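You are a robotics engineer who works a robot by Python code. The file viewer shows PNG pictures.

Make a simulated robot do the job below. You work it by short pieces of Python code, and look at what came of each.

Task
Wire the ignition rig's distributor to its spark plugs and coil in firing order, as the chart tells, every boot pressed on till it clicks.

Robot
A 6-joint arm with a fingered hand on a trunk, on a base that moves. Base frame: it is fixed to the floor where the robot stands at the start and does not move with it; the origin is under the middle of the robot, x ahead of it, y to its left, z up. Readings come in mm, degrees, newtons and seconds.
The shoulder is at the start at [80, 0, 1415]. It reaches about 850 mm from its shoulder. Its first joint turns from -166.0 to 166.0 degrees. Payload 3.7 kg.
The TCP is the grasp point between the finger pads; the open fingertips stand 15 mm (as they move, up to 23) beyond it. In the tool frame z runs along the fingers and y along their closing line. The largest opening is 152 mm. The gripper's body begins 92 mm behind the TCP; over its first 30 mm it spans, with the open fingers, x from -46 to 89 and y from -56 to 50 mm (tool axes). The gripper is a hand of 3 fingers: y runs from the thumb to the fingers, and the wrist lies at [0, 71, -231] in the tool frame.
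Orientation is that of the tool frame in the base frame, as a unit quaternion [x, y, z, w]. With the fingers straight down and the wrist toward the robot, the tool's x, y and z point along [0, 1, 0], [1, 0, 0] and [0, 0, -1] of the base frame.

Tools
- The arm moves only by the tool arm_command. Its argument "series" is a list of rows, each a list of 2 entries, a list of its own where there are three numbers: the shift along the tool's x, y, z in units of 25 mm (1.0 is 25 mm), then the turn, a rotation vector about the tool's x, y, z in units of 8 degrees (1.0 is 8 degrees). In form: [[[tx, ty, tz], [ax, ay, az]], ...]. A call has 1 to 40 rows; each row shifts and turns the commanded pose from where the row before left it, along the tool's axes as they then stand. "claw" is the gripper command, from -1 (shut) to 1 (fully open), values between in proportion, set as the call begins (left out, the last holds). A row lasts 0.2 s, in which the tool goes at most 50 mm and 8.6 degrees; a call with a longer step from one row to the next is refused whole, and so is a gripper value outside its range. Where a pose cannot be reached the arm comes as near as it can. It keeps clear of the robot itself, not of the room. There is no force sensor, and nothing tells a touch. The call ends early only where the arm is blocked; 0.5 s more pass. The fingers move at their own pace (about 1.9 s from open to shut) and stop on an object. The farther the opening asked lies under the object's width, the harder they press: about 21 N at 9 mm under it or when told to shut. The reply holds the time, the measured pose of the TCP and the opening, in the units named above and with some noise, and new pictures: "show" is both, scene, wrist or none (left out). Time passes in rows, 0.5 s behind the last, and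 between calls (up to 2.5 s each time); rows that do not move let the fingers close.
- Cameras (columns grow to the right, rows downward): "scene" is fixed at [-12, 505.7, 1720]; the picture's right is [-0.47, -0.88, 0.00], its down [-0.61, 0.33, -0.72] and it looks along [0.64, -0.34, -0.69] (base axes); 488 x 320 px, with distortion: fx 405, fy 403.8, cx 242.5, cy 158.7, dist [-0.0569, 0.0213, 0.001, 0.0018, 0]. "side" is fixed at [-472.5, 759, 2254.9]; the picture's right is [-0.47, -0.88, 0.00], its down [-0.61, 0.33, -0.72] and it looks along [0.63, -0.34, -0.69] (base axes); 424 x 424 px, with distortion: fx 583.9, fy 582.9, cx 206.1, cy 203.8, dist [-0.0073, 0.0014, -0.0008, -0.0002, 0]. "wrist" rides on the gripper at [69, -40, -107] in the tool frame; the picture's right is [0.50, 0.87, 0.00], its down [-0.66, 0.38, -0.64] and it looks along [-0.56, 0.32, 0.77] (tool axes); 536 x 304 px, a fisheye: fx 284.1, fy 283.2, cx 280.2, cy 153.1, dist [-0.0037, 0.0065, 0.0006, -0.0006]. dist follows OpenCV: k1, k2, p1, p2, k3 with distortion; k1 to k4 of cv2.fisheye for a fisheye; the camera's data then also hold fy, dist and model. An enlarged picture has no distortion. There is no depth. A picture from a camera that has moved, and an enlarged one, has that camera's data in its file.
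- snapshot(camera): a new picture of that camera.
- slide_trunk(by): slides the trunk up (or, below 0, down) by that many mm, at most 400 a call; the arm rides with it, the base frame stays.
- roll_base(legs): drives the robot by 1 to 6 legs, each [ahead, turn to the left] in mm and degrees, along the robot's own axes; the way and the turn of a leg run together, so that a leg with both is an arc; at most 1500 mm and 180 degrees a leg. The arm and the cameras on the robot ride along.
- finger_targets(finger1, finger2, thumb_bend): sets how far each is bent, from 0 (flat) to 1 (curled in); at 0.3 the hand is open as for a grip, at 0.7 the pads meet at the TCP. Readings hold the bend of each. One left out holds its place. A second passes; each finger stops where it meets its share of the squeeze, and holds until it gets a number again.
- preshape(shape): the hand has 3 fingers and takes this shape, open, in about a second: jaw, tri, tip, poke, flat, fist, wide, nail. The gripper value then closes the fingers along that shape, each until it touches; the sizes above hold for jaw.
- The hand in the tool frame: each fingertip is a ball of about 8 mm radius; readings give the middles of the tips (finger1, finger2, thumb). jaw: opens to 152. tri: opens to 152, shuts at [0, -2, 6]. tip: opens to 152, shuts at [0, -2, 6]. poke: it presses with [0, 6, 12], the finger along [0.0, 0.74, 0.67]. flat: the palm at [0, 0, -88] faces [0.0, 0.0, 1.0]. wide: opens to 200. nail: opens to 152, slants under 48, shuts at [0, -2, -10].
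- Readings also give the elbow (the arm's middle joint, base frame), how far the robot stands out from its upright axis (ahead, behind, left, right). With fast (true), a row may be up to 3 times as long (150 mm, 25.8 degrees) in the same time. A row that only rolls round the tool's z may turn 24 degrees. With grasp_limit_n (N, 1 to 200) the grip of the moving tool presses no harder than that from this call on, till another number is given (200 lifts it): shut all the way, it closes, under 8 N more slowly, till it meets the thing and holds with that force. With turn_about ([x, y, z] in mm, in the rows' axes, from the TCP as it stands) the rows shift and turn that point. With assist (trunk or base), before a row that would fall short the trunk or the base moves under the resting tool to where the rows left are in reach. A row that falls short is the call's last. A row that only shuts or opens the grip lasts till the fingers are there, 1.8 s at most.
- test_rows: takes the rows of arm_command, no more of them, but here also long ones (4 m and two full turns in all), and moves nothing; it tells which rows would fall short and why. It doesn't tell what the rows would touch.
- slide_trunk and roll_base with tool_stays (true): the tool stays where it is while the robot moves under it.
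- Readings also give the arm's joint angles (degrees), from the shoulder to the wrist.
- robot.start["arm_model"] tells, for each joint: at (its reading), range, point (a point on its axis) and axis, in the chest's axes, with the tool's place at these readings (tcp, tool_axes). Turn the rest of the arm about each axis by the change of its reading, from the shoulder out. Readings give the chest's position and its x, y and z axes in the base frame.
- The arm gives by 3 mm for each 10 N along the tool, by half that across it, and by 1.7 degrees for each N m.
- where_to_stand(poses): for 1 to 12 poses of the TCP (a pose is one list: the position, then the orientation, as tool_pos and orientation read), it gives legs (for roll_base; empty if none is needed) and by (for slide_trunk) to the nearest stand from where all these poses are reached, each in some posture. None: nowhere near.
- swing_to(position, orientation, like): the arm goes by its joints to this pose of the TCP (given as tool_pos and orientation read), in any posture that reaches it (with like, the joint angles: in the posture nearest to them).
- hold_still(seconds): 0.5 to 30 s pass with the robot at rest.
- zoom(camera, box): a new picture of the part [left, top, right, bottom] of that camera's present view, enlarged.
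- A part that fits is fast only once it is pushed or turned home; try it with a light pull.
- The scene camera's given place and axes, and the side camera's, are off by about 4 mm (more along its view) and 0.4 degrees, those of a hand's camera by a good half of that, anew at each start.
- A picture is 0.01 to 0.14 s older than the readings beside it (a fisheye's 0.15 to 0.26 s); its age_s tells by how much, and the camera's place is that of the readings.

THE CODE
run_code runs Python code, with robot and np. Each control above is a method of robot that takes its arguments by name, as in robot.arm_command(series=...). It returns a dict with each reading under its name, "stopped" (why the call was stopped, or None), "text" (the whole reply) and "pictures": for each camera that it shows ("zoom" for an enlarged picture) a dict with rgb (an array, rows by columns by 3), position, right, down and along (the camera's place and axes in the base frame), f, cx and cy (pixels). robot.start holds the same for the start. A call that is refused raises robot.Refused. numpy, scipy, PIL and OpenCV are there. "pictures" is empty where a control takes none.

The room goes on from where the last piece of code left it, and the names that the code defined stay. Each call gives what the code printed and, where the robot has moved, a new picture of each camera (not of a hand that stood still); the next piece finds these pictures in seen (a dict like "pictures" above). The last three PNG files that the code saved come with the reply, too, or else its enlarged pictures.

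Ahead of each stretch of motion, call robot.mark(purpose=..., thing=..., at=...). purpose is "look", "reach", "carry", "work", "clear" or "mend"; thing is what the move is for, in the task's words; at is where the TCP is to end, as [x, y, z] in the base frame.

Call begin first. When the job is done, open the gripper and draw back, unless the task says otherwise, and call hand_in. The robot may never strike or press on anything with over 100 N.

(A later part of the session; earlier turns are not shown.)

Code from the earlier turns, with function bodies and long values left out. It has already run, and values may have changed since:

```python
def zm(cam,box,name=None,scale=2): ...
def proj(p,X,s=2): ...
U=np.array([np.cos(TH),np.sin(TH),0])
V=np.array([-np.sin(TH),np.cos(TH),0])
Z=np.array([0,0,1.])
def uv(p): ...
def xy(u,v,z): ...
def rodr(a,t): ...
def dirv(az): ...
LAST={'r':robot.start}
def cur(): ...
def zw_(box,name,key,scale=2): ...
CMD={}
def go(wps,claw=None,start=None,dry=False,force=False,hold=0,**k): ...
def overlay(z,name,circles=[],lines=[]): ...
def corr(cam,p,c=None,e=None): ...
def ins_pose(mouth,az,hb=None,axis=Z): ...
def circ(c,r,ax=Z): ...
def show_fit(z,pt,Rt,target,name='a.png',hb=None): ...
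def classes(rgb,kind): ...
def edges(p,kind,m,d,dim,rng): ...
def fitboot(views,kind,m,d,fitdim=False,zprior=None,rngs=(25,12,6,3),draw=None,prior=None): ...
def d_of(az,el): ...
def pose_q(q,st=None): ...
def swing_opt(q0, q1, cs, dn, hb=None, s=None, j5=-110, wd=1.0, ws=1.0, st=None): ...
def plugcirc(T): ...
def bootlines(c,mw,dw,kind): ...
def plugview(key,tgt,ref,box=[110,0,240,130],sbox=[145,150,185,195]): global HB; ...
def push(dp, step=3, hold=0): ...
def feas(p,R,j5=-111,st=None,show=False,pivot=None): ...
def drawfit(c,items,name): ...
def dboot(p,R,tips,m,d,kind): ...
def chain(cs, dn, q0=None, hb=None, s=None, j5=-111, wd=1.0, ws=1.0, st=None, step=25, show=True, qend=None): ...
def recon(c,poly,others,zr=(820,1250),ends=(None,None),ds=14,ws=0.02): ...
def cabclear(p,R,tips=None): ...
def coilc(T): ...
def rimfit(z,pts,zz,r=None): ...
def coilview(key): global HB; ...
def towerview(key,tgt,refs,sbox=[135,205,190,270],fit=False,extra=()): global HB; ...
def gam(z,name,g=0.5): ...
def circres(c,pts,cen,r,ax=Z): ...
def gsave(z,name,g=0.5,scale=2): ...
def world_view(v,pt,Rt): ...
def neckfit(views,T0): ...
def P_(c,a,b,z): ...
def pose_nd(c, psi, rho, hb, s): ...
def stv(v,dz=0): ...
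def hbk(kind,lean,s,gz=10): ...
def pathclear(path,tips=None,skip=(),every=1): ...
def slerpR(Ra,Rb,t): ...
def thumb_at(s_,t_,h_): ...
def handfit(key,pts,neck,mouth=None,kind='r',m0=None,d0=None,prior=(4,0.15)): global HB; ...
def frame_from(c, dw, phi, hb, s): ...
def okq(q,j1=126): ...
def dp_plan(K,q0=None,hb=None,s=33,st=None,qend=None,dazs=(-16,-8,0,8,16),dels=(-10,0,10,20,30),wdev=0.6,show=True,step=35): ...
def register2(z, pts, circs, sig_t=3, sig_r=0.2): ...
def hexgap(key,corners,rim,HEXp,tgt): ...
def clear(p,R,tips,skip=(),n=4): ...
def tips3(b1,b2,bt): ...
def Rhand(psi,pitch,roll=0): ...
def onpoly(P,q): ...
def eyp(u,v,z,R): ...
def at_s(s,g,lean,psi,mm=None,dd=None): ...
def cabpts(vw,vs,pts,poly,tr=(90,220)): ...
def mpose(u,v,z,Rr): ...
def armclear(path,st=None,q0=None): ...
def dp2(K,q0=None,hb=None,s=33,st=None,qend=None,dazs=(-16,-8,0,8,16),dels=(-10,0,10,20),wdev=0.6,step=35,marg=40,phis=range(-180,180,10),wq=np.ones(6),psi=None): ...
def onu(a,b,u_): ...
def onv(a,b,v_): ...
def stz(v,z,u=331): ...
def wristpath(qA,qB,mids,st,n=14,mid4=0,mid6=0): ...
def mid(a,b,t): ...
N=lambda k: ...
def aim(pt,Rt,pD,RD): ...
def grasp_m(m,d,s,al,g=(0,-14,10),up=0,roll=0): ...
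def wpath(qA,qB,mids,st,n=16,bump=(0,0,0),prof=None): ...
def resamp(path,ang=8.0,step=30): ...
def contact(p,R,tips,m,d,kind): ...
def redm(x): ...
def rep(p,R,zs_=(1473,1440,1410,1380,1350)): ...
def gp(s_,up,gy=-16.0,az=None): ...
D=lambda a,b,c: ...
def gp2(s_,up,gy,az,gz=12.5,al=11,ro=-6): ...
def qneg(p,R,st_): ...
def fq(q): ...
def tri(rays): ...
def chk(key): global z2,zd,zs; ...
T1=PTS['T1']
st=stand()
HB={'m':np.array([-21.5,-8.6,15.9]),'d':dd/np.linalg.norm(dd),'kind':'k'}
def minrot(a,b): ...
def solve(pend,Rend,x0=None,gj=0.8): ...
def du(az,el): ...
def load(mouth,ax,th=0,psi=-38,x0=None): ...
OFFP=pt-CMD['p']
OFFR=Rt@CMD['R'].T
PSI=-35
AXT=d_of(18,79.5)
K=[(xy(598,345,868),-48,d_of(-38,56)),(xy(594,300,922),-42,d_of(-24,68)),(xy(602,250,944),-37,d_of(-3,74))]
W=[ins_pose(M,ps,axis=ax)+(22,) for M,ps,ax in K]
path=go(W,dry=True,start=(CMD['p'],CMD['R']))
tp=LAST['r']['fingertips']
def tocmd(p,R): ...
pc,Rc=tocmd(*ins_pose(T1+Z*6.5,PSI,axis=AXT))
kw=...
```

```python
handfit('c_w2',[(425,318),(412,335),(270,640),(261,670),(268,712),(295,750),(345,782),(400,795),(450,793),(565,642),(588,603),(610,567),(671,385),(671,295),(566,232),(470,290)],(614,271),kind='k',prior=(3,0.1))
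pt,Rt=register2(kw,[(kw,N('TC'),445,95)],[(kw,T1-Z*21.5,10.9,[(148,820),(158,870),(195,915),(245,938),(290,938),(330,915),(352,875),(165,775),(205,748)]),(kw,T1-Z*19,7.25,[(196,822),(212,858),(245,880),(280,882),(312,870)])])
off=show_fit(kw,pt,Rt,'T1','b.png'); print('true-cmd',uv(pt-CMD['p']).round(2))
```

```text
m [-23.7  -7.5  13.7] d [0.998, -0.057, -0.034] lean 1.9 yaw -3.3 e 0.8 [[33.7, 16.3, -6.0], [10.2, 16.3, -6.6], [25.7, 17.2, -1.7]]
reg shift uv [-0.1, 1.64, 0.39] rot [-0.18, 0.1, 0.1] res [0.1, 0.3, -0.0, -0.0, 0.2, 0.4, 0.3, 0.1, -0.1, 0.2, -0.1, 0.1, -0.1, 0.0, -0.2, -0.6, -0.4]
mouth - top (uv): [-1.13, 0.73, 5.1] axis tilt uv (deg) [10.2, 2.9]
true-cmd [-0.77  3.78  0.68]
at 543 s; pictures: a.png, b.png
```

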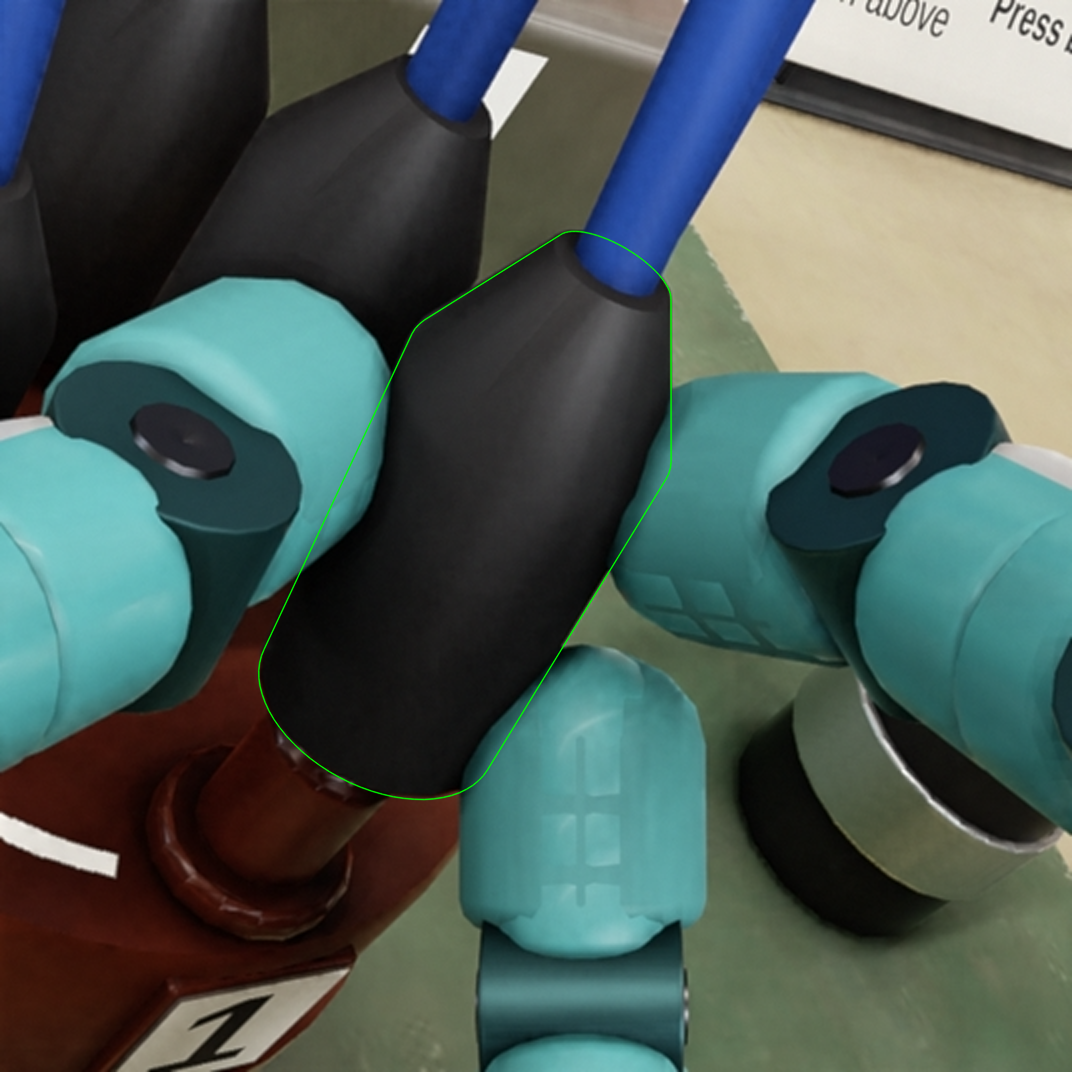

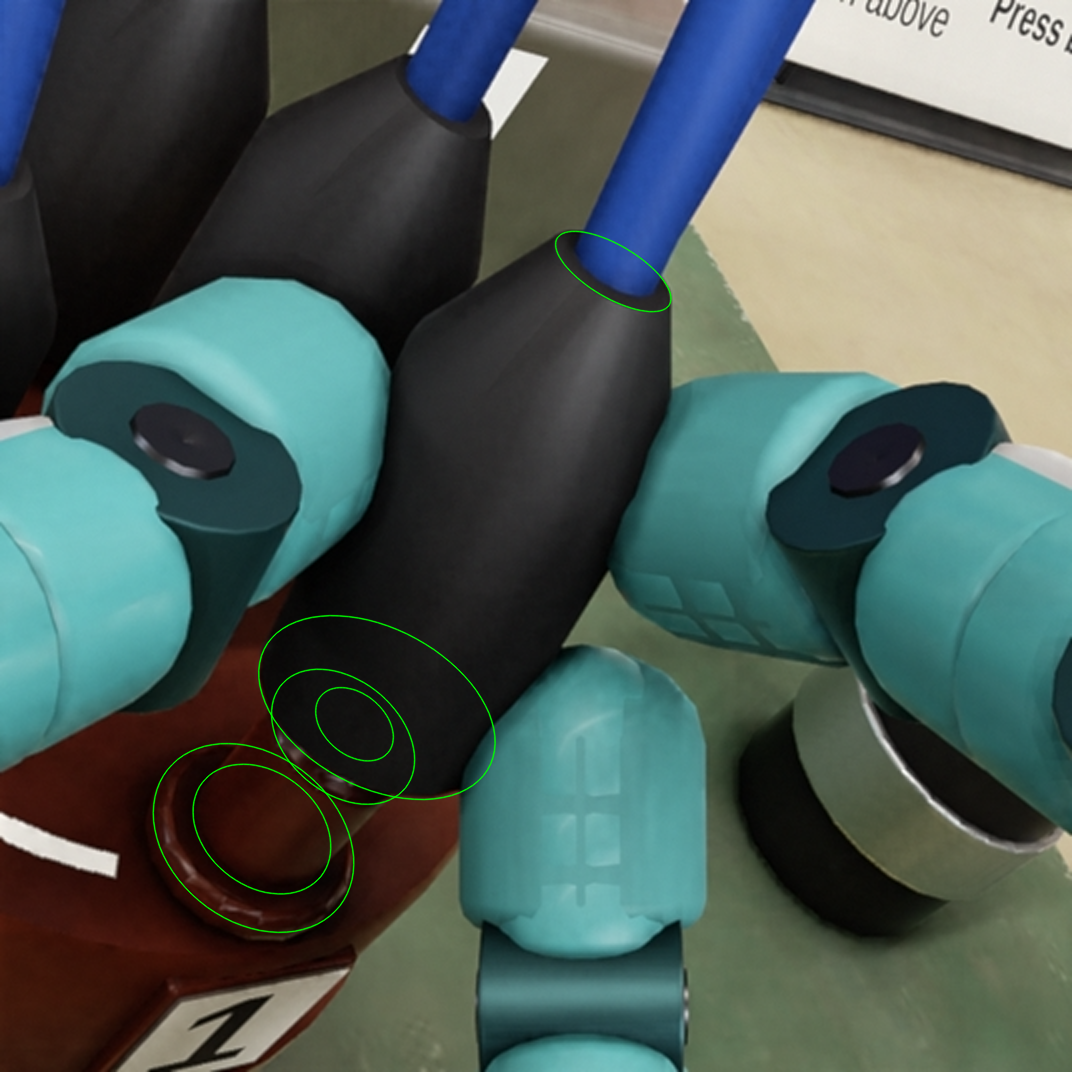

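```python
REG=pt-cur()[0]
W=[aim(pt,Rt,*ins_pose(T1+Z*h_+U*du_,PSI,axis=d_of(18,el)))+(3,) for h_,du_,el in ((0.5,-0.2,80.5),(-4.5,-0.3,83),(-9,-0.2,87))]
robot.mark(purpose='work',thing='press black boot of lead 1 onto tower 1',at=(W[-1][0]-Z*11).round().tolist())
if go(W,start=(CMD['p'],CMD['R']),smooth=False):
    kw=zw_([190,40,350,200],'w.png','c_w3'); pt2,Rt2=cur(); show_fit(kw,pt2+REG,Rt2,'T1','b.png')
```

```text
rows 6 nan 0 min [  17.  -13.   70.  -99.  -72. -161.] max [  18.  -10.   84.  -88.  -67. -146.] end [  17.  -10.   70.  -99.  -72. -146.] maxstep 3.0
t 545.0 stop None pos [505.0, 410.9, 948.0] uv [613.58 217.69 948.  ] q [17.1, -10.3, 0.0, 70.8, -98.8, -71.2, -146.2] bend [0.68, 0.66, 0.65] tips [[10.6, 5.7, 6.5], [-12.9, 6.8, 6.7], [0.9, -26.1, 11.2]] w 18.2 chest [307.3, 145.8, 1463.6] base [308.1, 150.5, 110.7]
   err uv [-1.0, 1.39, -0.58] rot(tool) [0.32, 0.07, 0.01]
mouth - top (uv): [-0.31, -0.64, -9.75] axis tilt uv (deg) [2.4, 0.7]
at 545 s; pictures: scene, wrist, side, w.png, b.png
```

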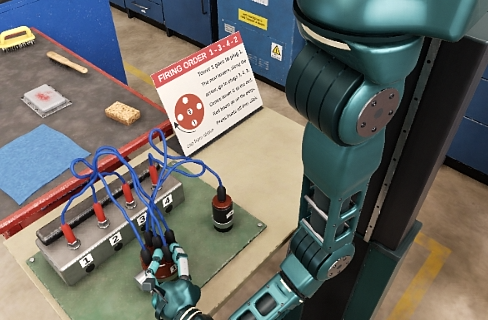

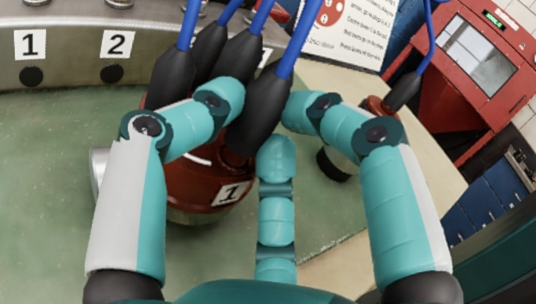

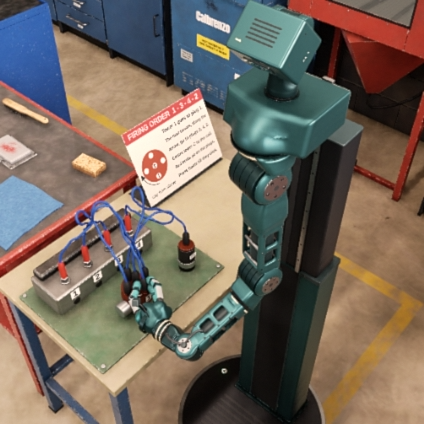

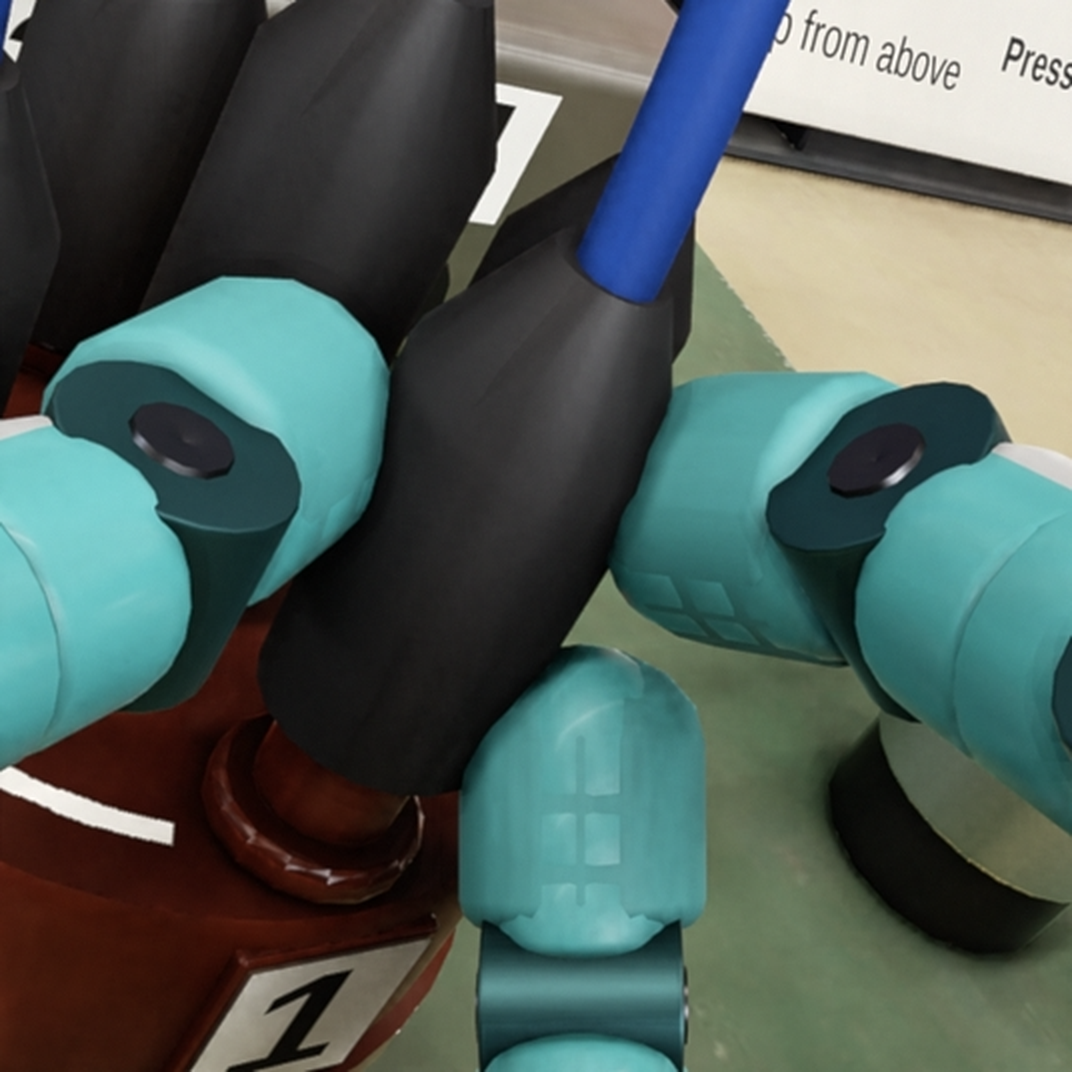

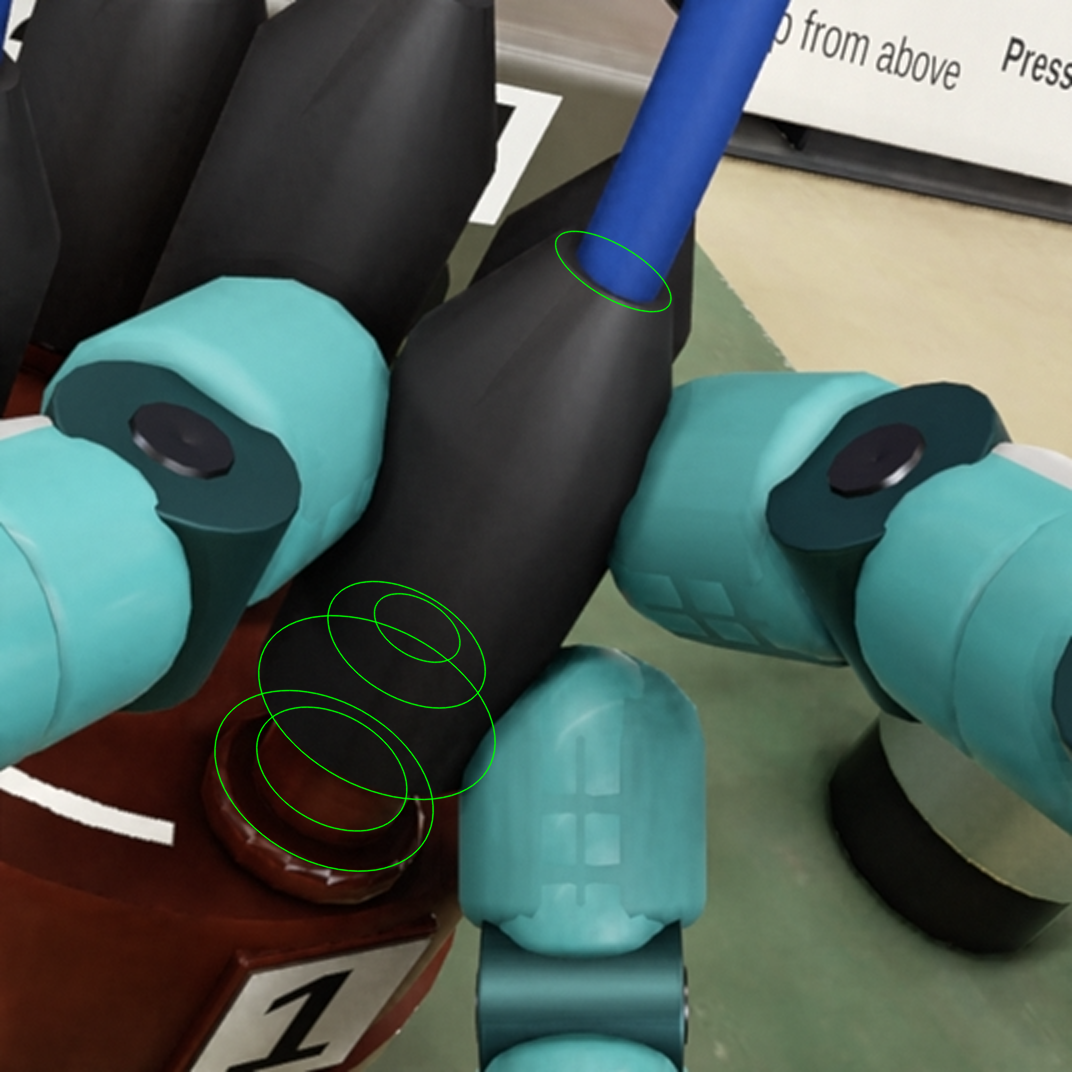

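```python
pt,Rt=register2(kw,[(kw,N('TC'),452,-22)][:0],[(kw,T1-Z*21.5,10.9,[(203,790),(215,835),(250,875),(300,900),(350,903),(392,885),(420,845),(424,815),(222,738),(262,716)]),(kw,T1-Z*19,7.25,[(253,775),(265,808),(300,835),(345,845),(385,832)])],sig_t=2)
off=show_fit(kw,pt,Rt,'T1','b.png'); REG=pt-cur()[0]
zs=zm('scene',[125,225,205,278],'s2.png'); c_=corr('scene',zs)
print('neck pred',proj(c_,pt+Rt@(HB['m']+HB['d']*46.5)).round(),'seated',proj(c_,N('T1')).round())
```

```text
reg shift uv [1.99, -0.21, 0.61] rot [0.03, 0.0, -0.0] res [-0.1, 0.2, 0.4, 0.4, 0.1, -0.2, -0.1, 0.3, -0.2, 0.0, -0.2, -0.1, -0.2, -0.4, -0.2]
mouth - top (uv): [1.77, -2.48, -9.53] axis tilt uv (deg) [2.4, 0.7]
neck pred [496. 234.] seated [507. 280.]
at 545 s; pictures: b.png, s2.png
```

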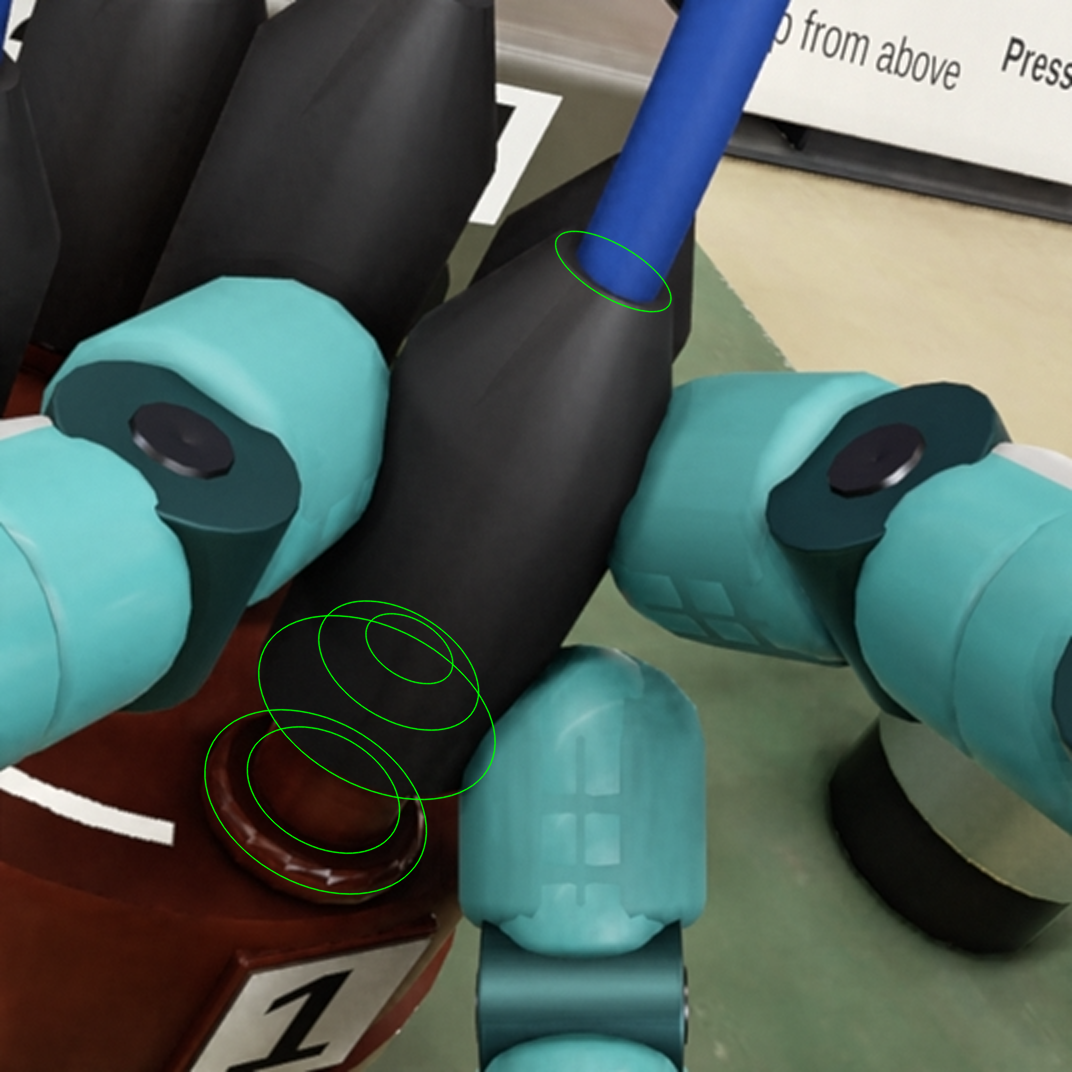

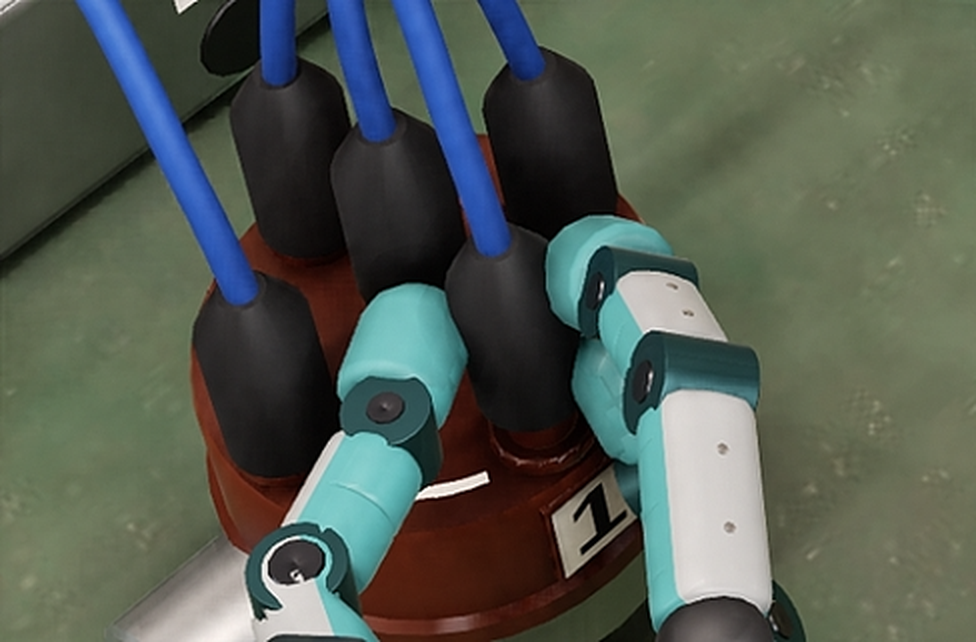

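```python
pt=pt+U*(-1.3)+V*1.5+Z*0.4; REG=pt-cur()[0]
W=[aim(pt,Rt,*ins_pose(T1+Z*h_,PSI))+(2.5,) for h_ in (-12,-17)]
def chkT(key):
    global kw,zs
    kw=zw_([190,40,350,200],'w.png',key); zs=zm('scene',[125,225,205,278])
    overlay(corr('scene',zs),'a.png',[],[circ(N(k),4.75) for k in ('T1','T2','T3','T4','TC')])
if go(W,start=(CMD['p'],CMD['R']),smooth=False): chkT('c_w4')
```

```text
rows 4 nan 0 min [  16.  -10.   63. -102.  -74. -146.] max [  17.   -8.   70.  -99.  -72. -140.] end [  16.   -8.   63. -102.  -74. -140.] maxstep 3.0
t 546.3 stop None pos [505.2, 411.4, 942.8] uv [613.93 218.09 942.8 ] q [16.7, -8.1, 0.0, 64.5, -101.9, -74.0, -140.7] bend [0.68, 0.67, 0.65] tips [[10.0, 6.6, 5.9], [-11.5, 7.0, 5.8], [0.9, -26.1, 11.2]] w 18.4 chest [306.1, 145.9, 1463.0] base [308.1, 150.5, 110.7]
   err uv [0.82, 1.1, 2.71] rot(tool) [0.07, 0.07, 0.16]
at 546 s; pictures: scene, wrist, side, w.png, a.png
```

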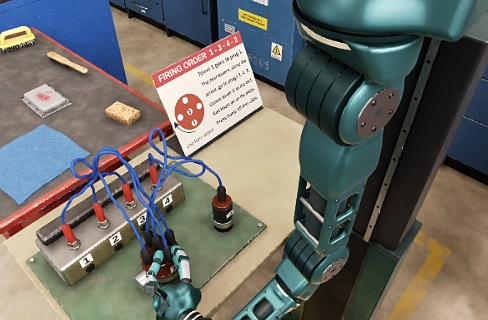

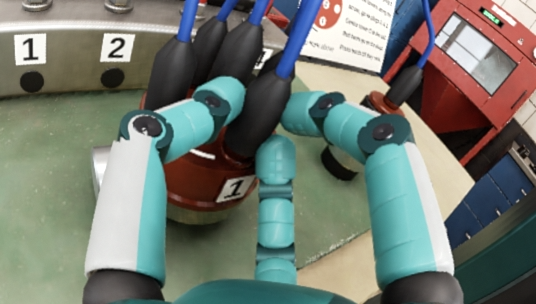

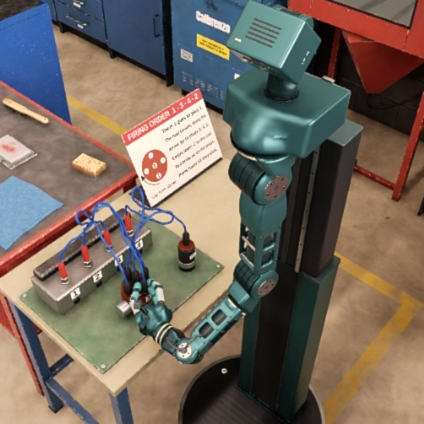

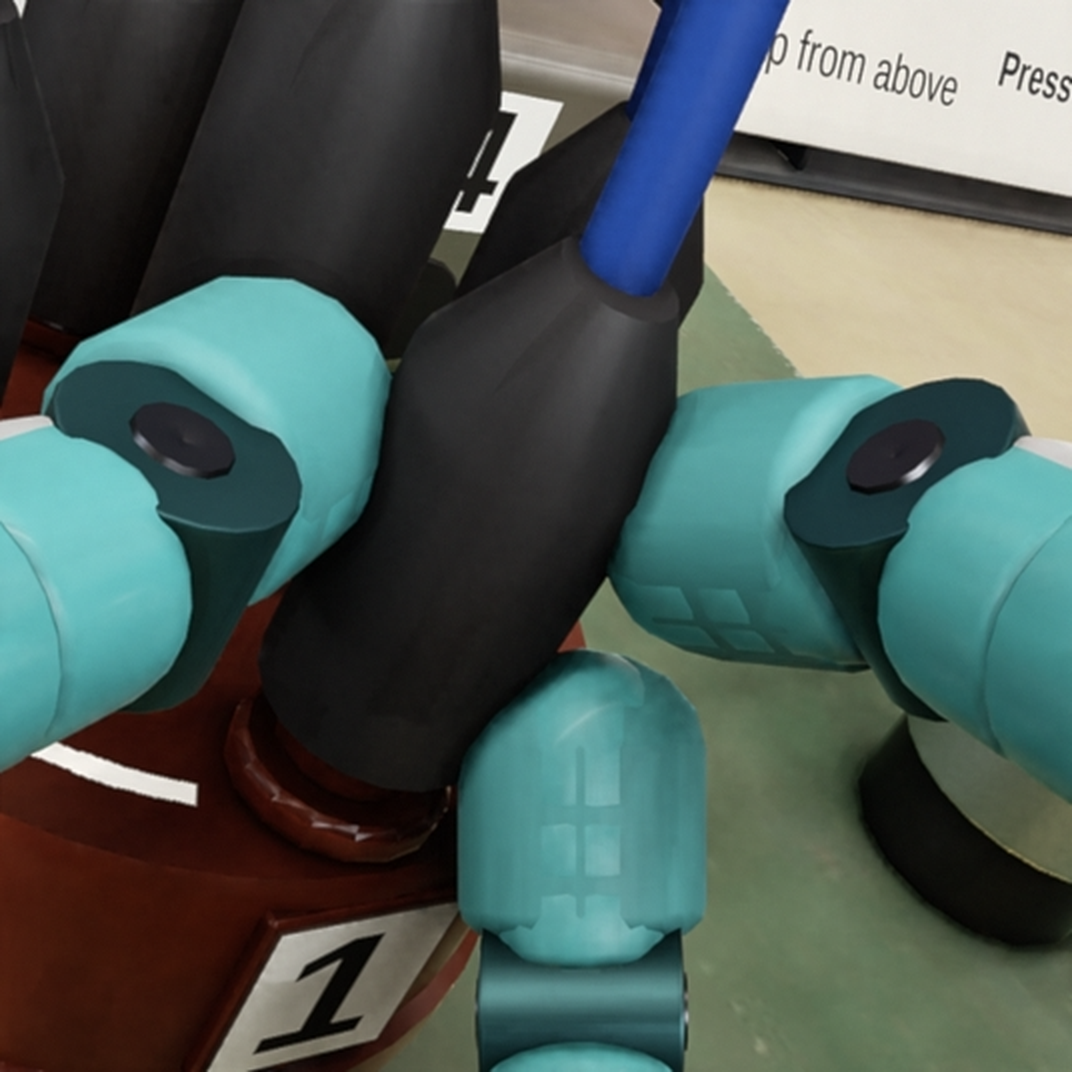

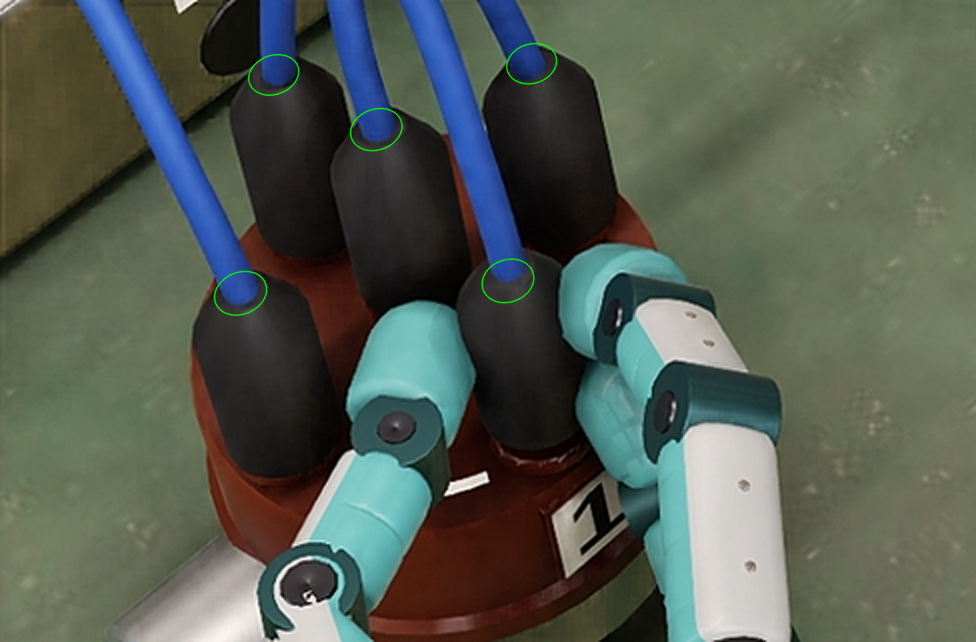

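```python
mo=CMD['p']+CMD['R']@HB['m']; ax=np.cross(Z,dirv(-28)); Q=rodr(ax,np.radians(2.8))
pn=mo+Q@(CMD['p']-mo); Rn=Q@CMD['R']; print(uv(pn-CMD['p']).round(1))
if go([(pn-Z*1,Rn,2),(pn-Z*5.5,Rn,2.3)],start=(CMD['p'],CMD['R']),smooth=False): chkT('c_w5')
```

```text
[ 1.  -0.6  0.7]
rows 3 nan 0 min [  17.   -9.   64. -102.  -74. -142.] max [  17.   -8.   68.  -99.  -72. -140.] end [  17.   -9.   67. -100.  -72. -141.] maxstep 4.0
t 547.3 stop None pos [504.2, 411.2, 941.0] uv [612.92 218.24 941.  ] q [17.0, -9.0, 0.0, 67.4, -99.8, -72.2, -142.1] bend [0.67, 0.67, 0.65] tips [[10.9, 5.5, 6.9], [-11.1, 7.0, 7.6], [0.9, -26.1, 11.2]] w 18.9 chest [306.1, 146.2, 1462.6] base [308.1, 150.5, 110.7]
   err uv [-1.22, 1.79, 5.76] rot(tool) [0.0, 0.68, 0.22]
at 547 s; pictures: scene, wrist, side, w.png, a.png
```

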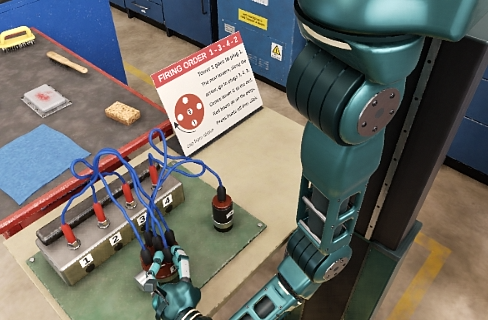

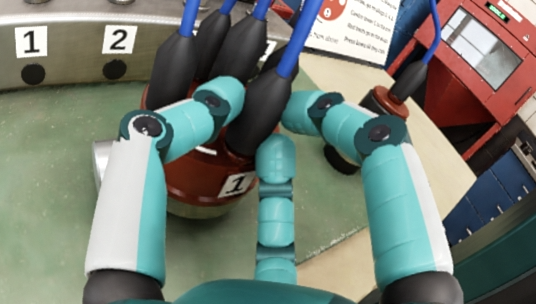

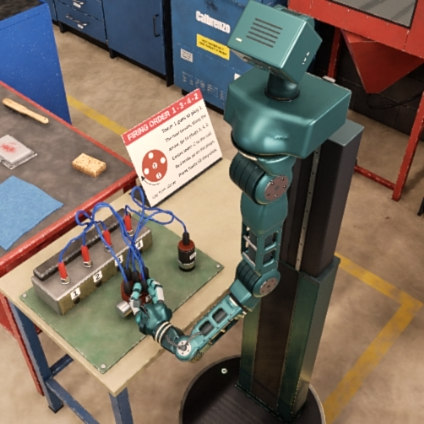

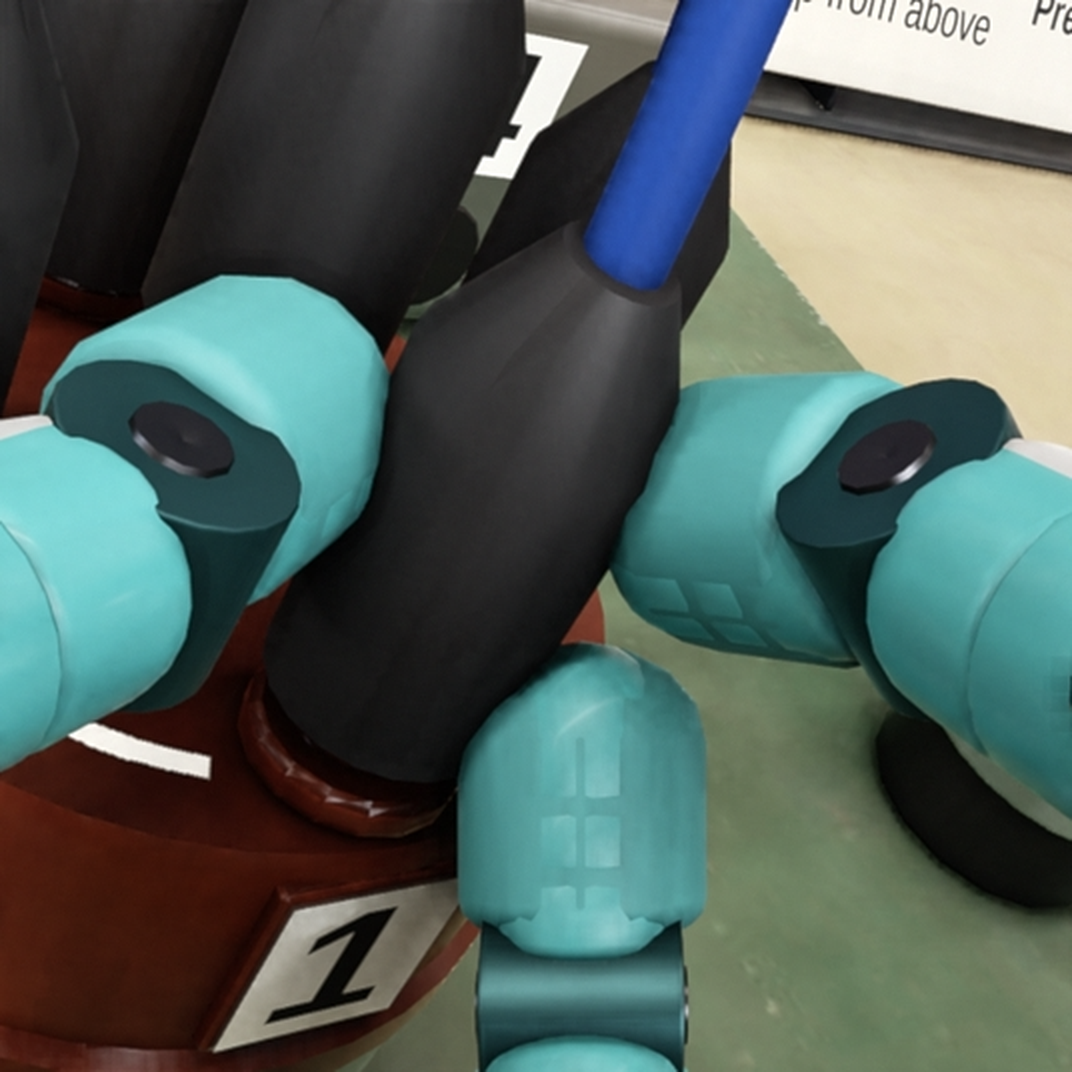

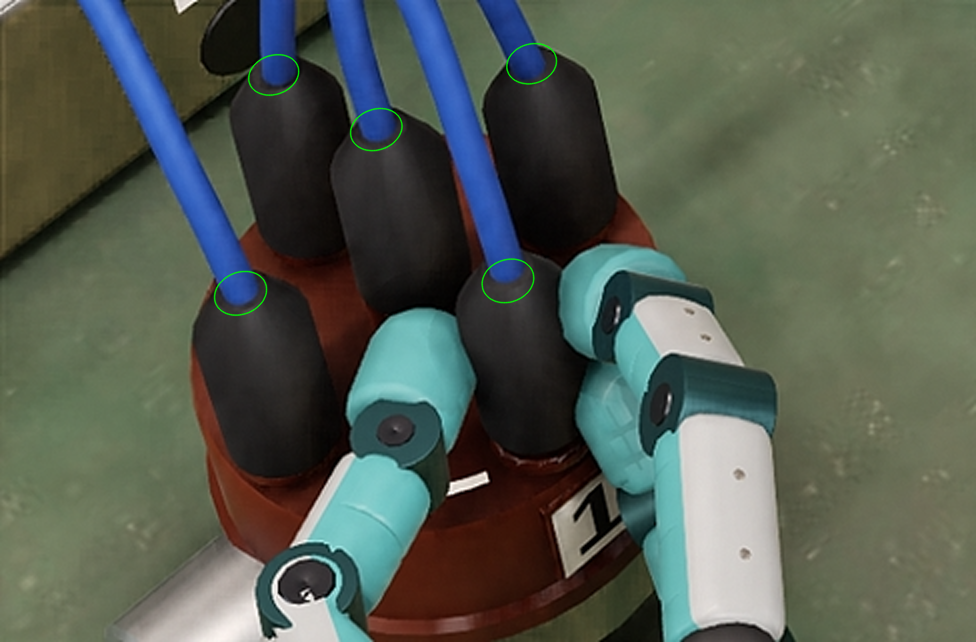

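```python
if push(-Z*4.5+dirv(-28)*0.5,step=2.3): chkT('c_w6')
```

```text
rows 2 nan 0 min [  17.   -9.   65. -100.  -72. -141.] max [  17.   -8.   67. -100.  -72. -140.] end [  17.   -8.   65. -100.  -72. -140.] maxstep 1.0
t 548.0 stop None pos [505.0, 410.9, 935.8] uv [613.58 217.69 935.8 ] q [17.0, -8.2, 0.0, 65.2, -100.4, -72.5, -140.8] bend [0.68, 0.67, 0.65] tips [[9.5, 6.3, 6.7], [-12.5, 6.4, 6.4], [0.9, -26.1, 11.2]] w 18.4 chest [304.7, 144.9, 1463.2] base [308.1, 150.5, 110.7]
   err uv [-1.01, 1.48, 5.06] rot(tool) [-0.06, 0.94, 0.17]
at 548 s; pictures: scene, wrist, side, w.png, a.png
```

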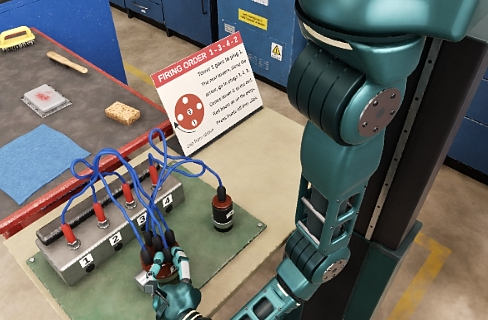

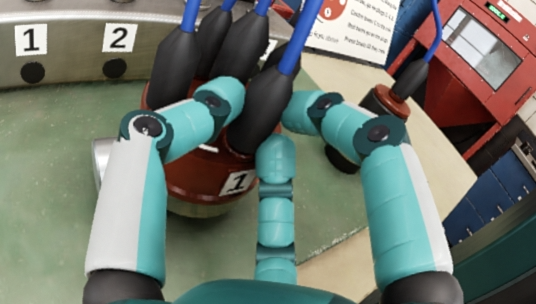

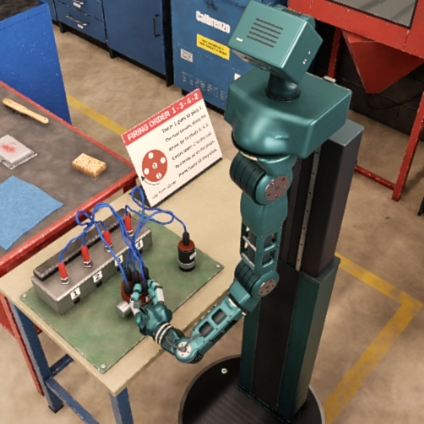

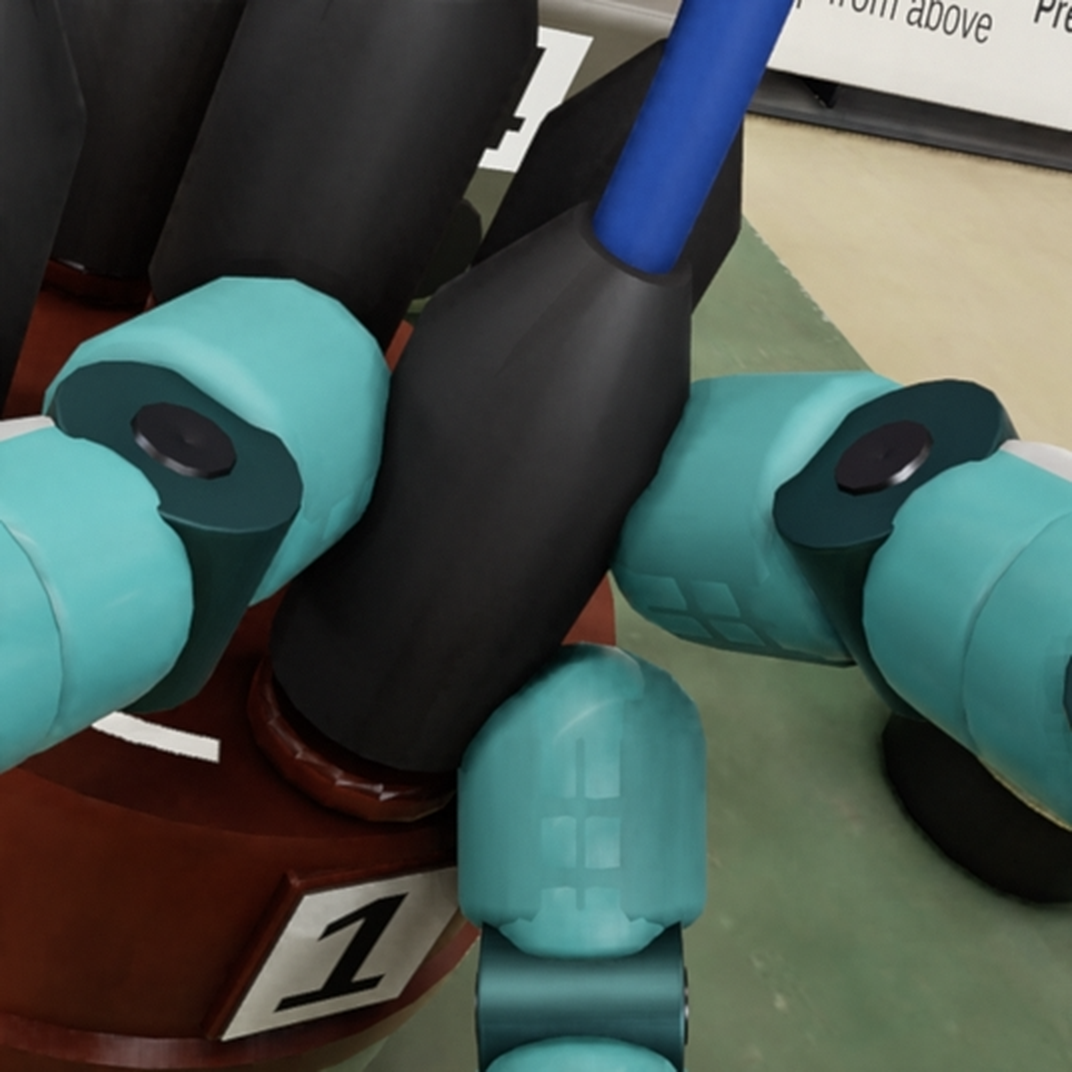

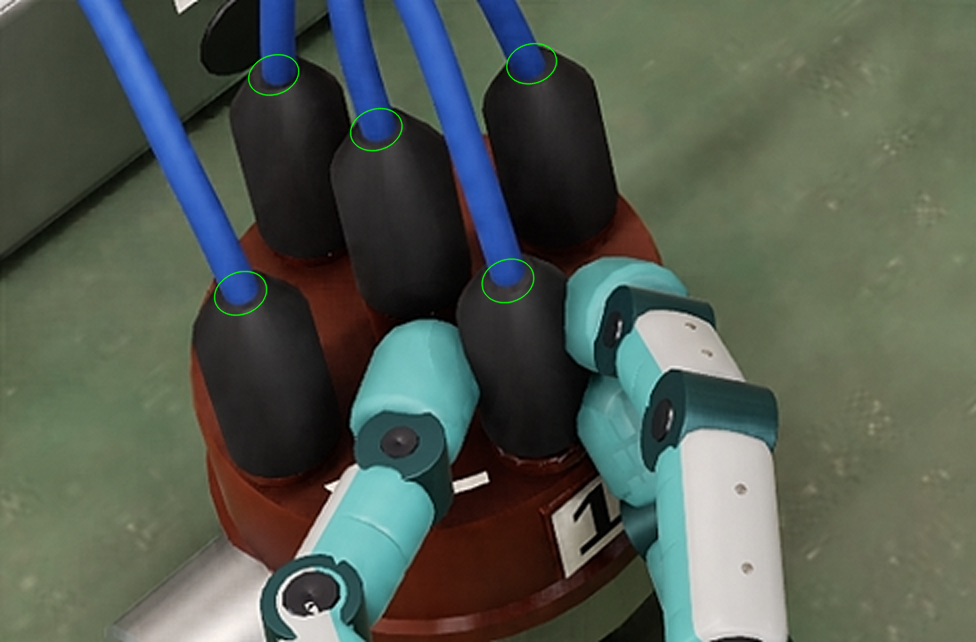

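```python
if push(-Z*3.5,step=1.8): chkT('c_w7')
```

```text
rows 2 nan 0 min [  18.   -8.   63. -101.  -72. -140.] max [  18.   -8.   64. -101.  -72. -139.] end [  18.   -8.   63. -101.  -72. -139.] maxstep 1.0
t 548.7 stop None pos [505.7, 411.3, 933.9] uv [614.37 217.83 933.9 ] q [17.2, -7.8, 0.0, 64.0, -100.8, -72.6, -139.8] bend [0.68, 0.67, 0.65] tips [[9.5, 6.3, 6.7], [-12.5, 6.4, 6.4], [0.9, -26.1, 11.2]] w 18.4 chest [304.3, 144.7, 1463.2] base [308.1, 150.5, 110.7]
   err uv [-0.22, 1.62, 6.66] rot(tool) [-0.06, 0.99, 0.35]
at 549 s; pictures: scene, wrist, side, w.png, a.png
```

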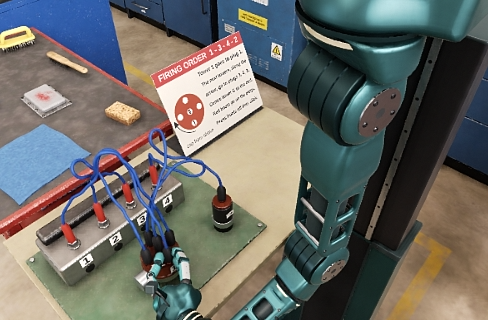

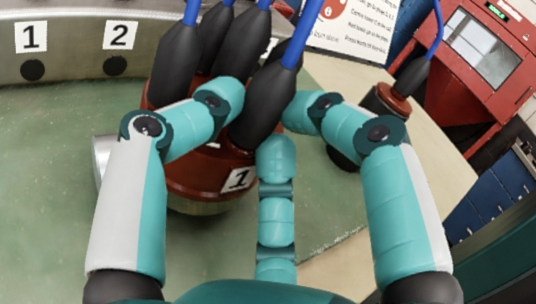

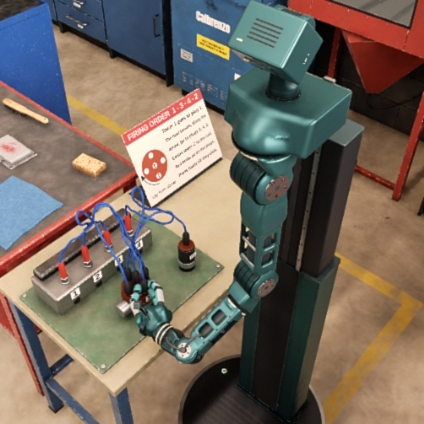

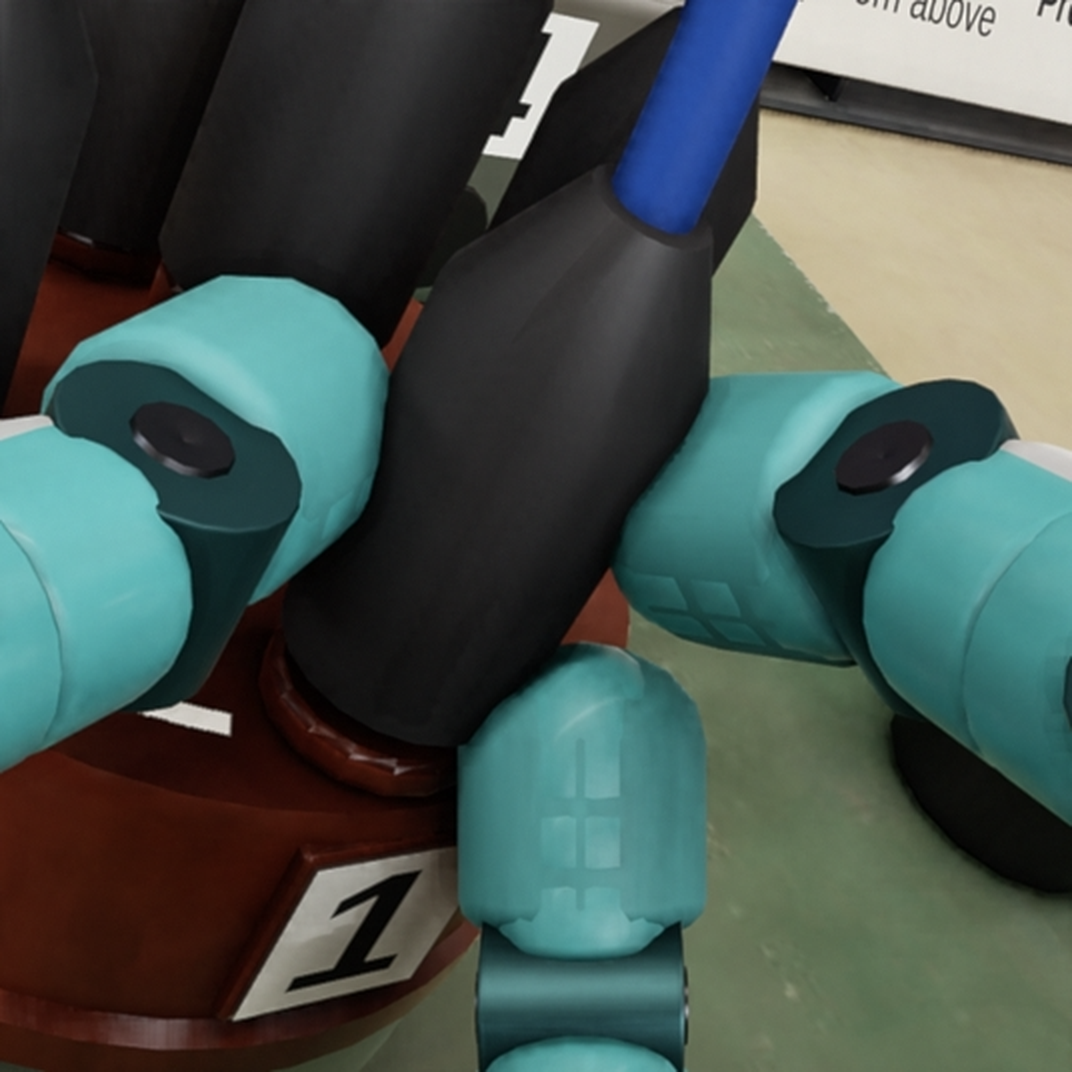

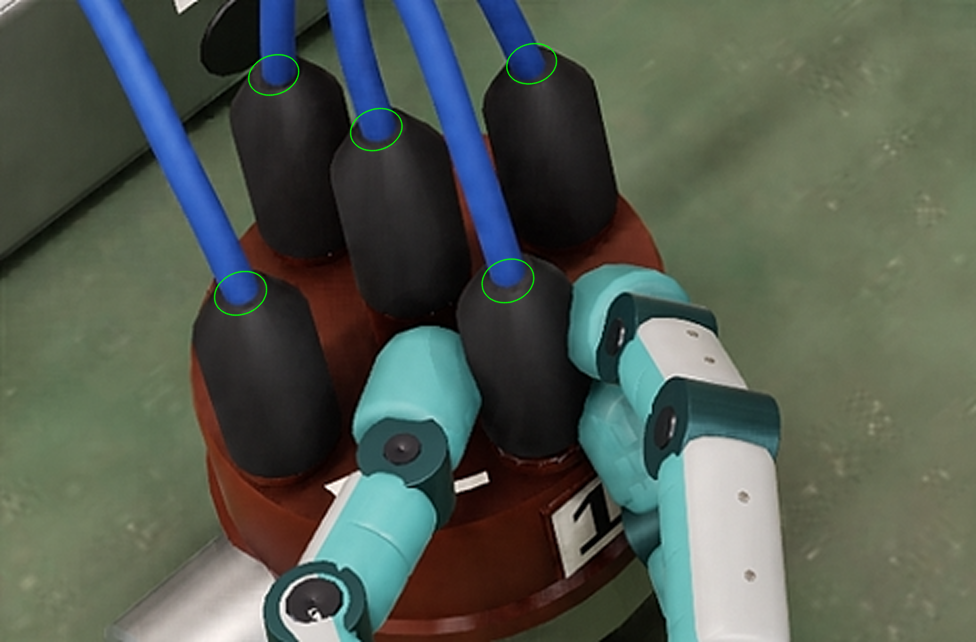

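```python
z1=zw_([215,115,275,175],'b.png','c_w8'); z2=zw_([170,50,230,110],'s1.png','c_w9')
handfit('c_w7',[(455,254),(440,273),(415,320),(290,592),(284,625),(295,668),(330,708),(380,735),(430,746),(460,745),(565,635),(590,595),(612,560),(710,380),(711,235),(605,165)],(655,205),kind='k',prior=(4,0.1))
print(HB['m']+HB['d']*(-HB['m'][0]))
```

```text
m [-17.5  -8.1  14.1] d [0.996, -0.052, -0.073] lean 4.2 yaw -3.0 e 1.0 [[26.7, 16.7, -5.4], [4.8, 16.5, -7.3], [19.5, 17.1, -1.5]]
[-0.07 -9.03 12.78]
at 549 s; pictures: b.png, s1.png, a.png
```

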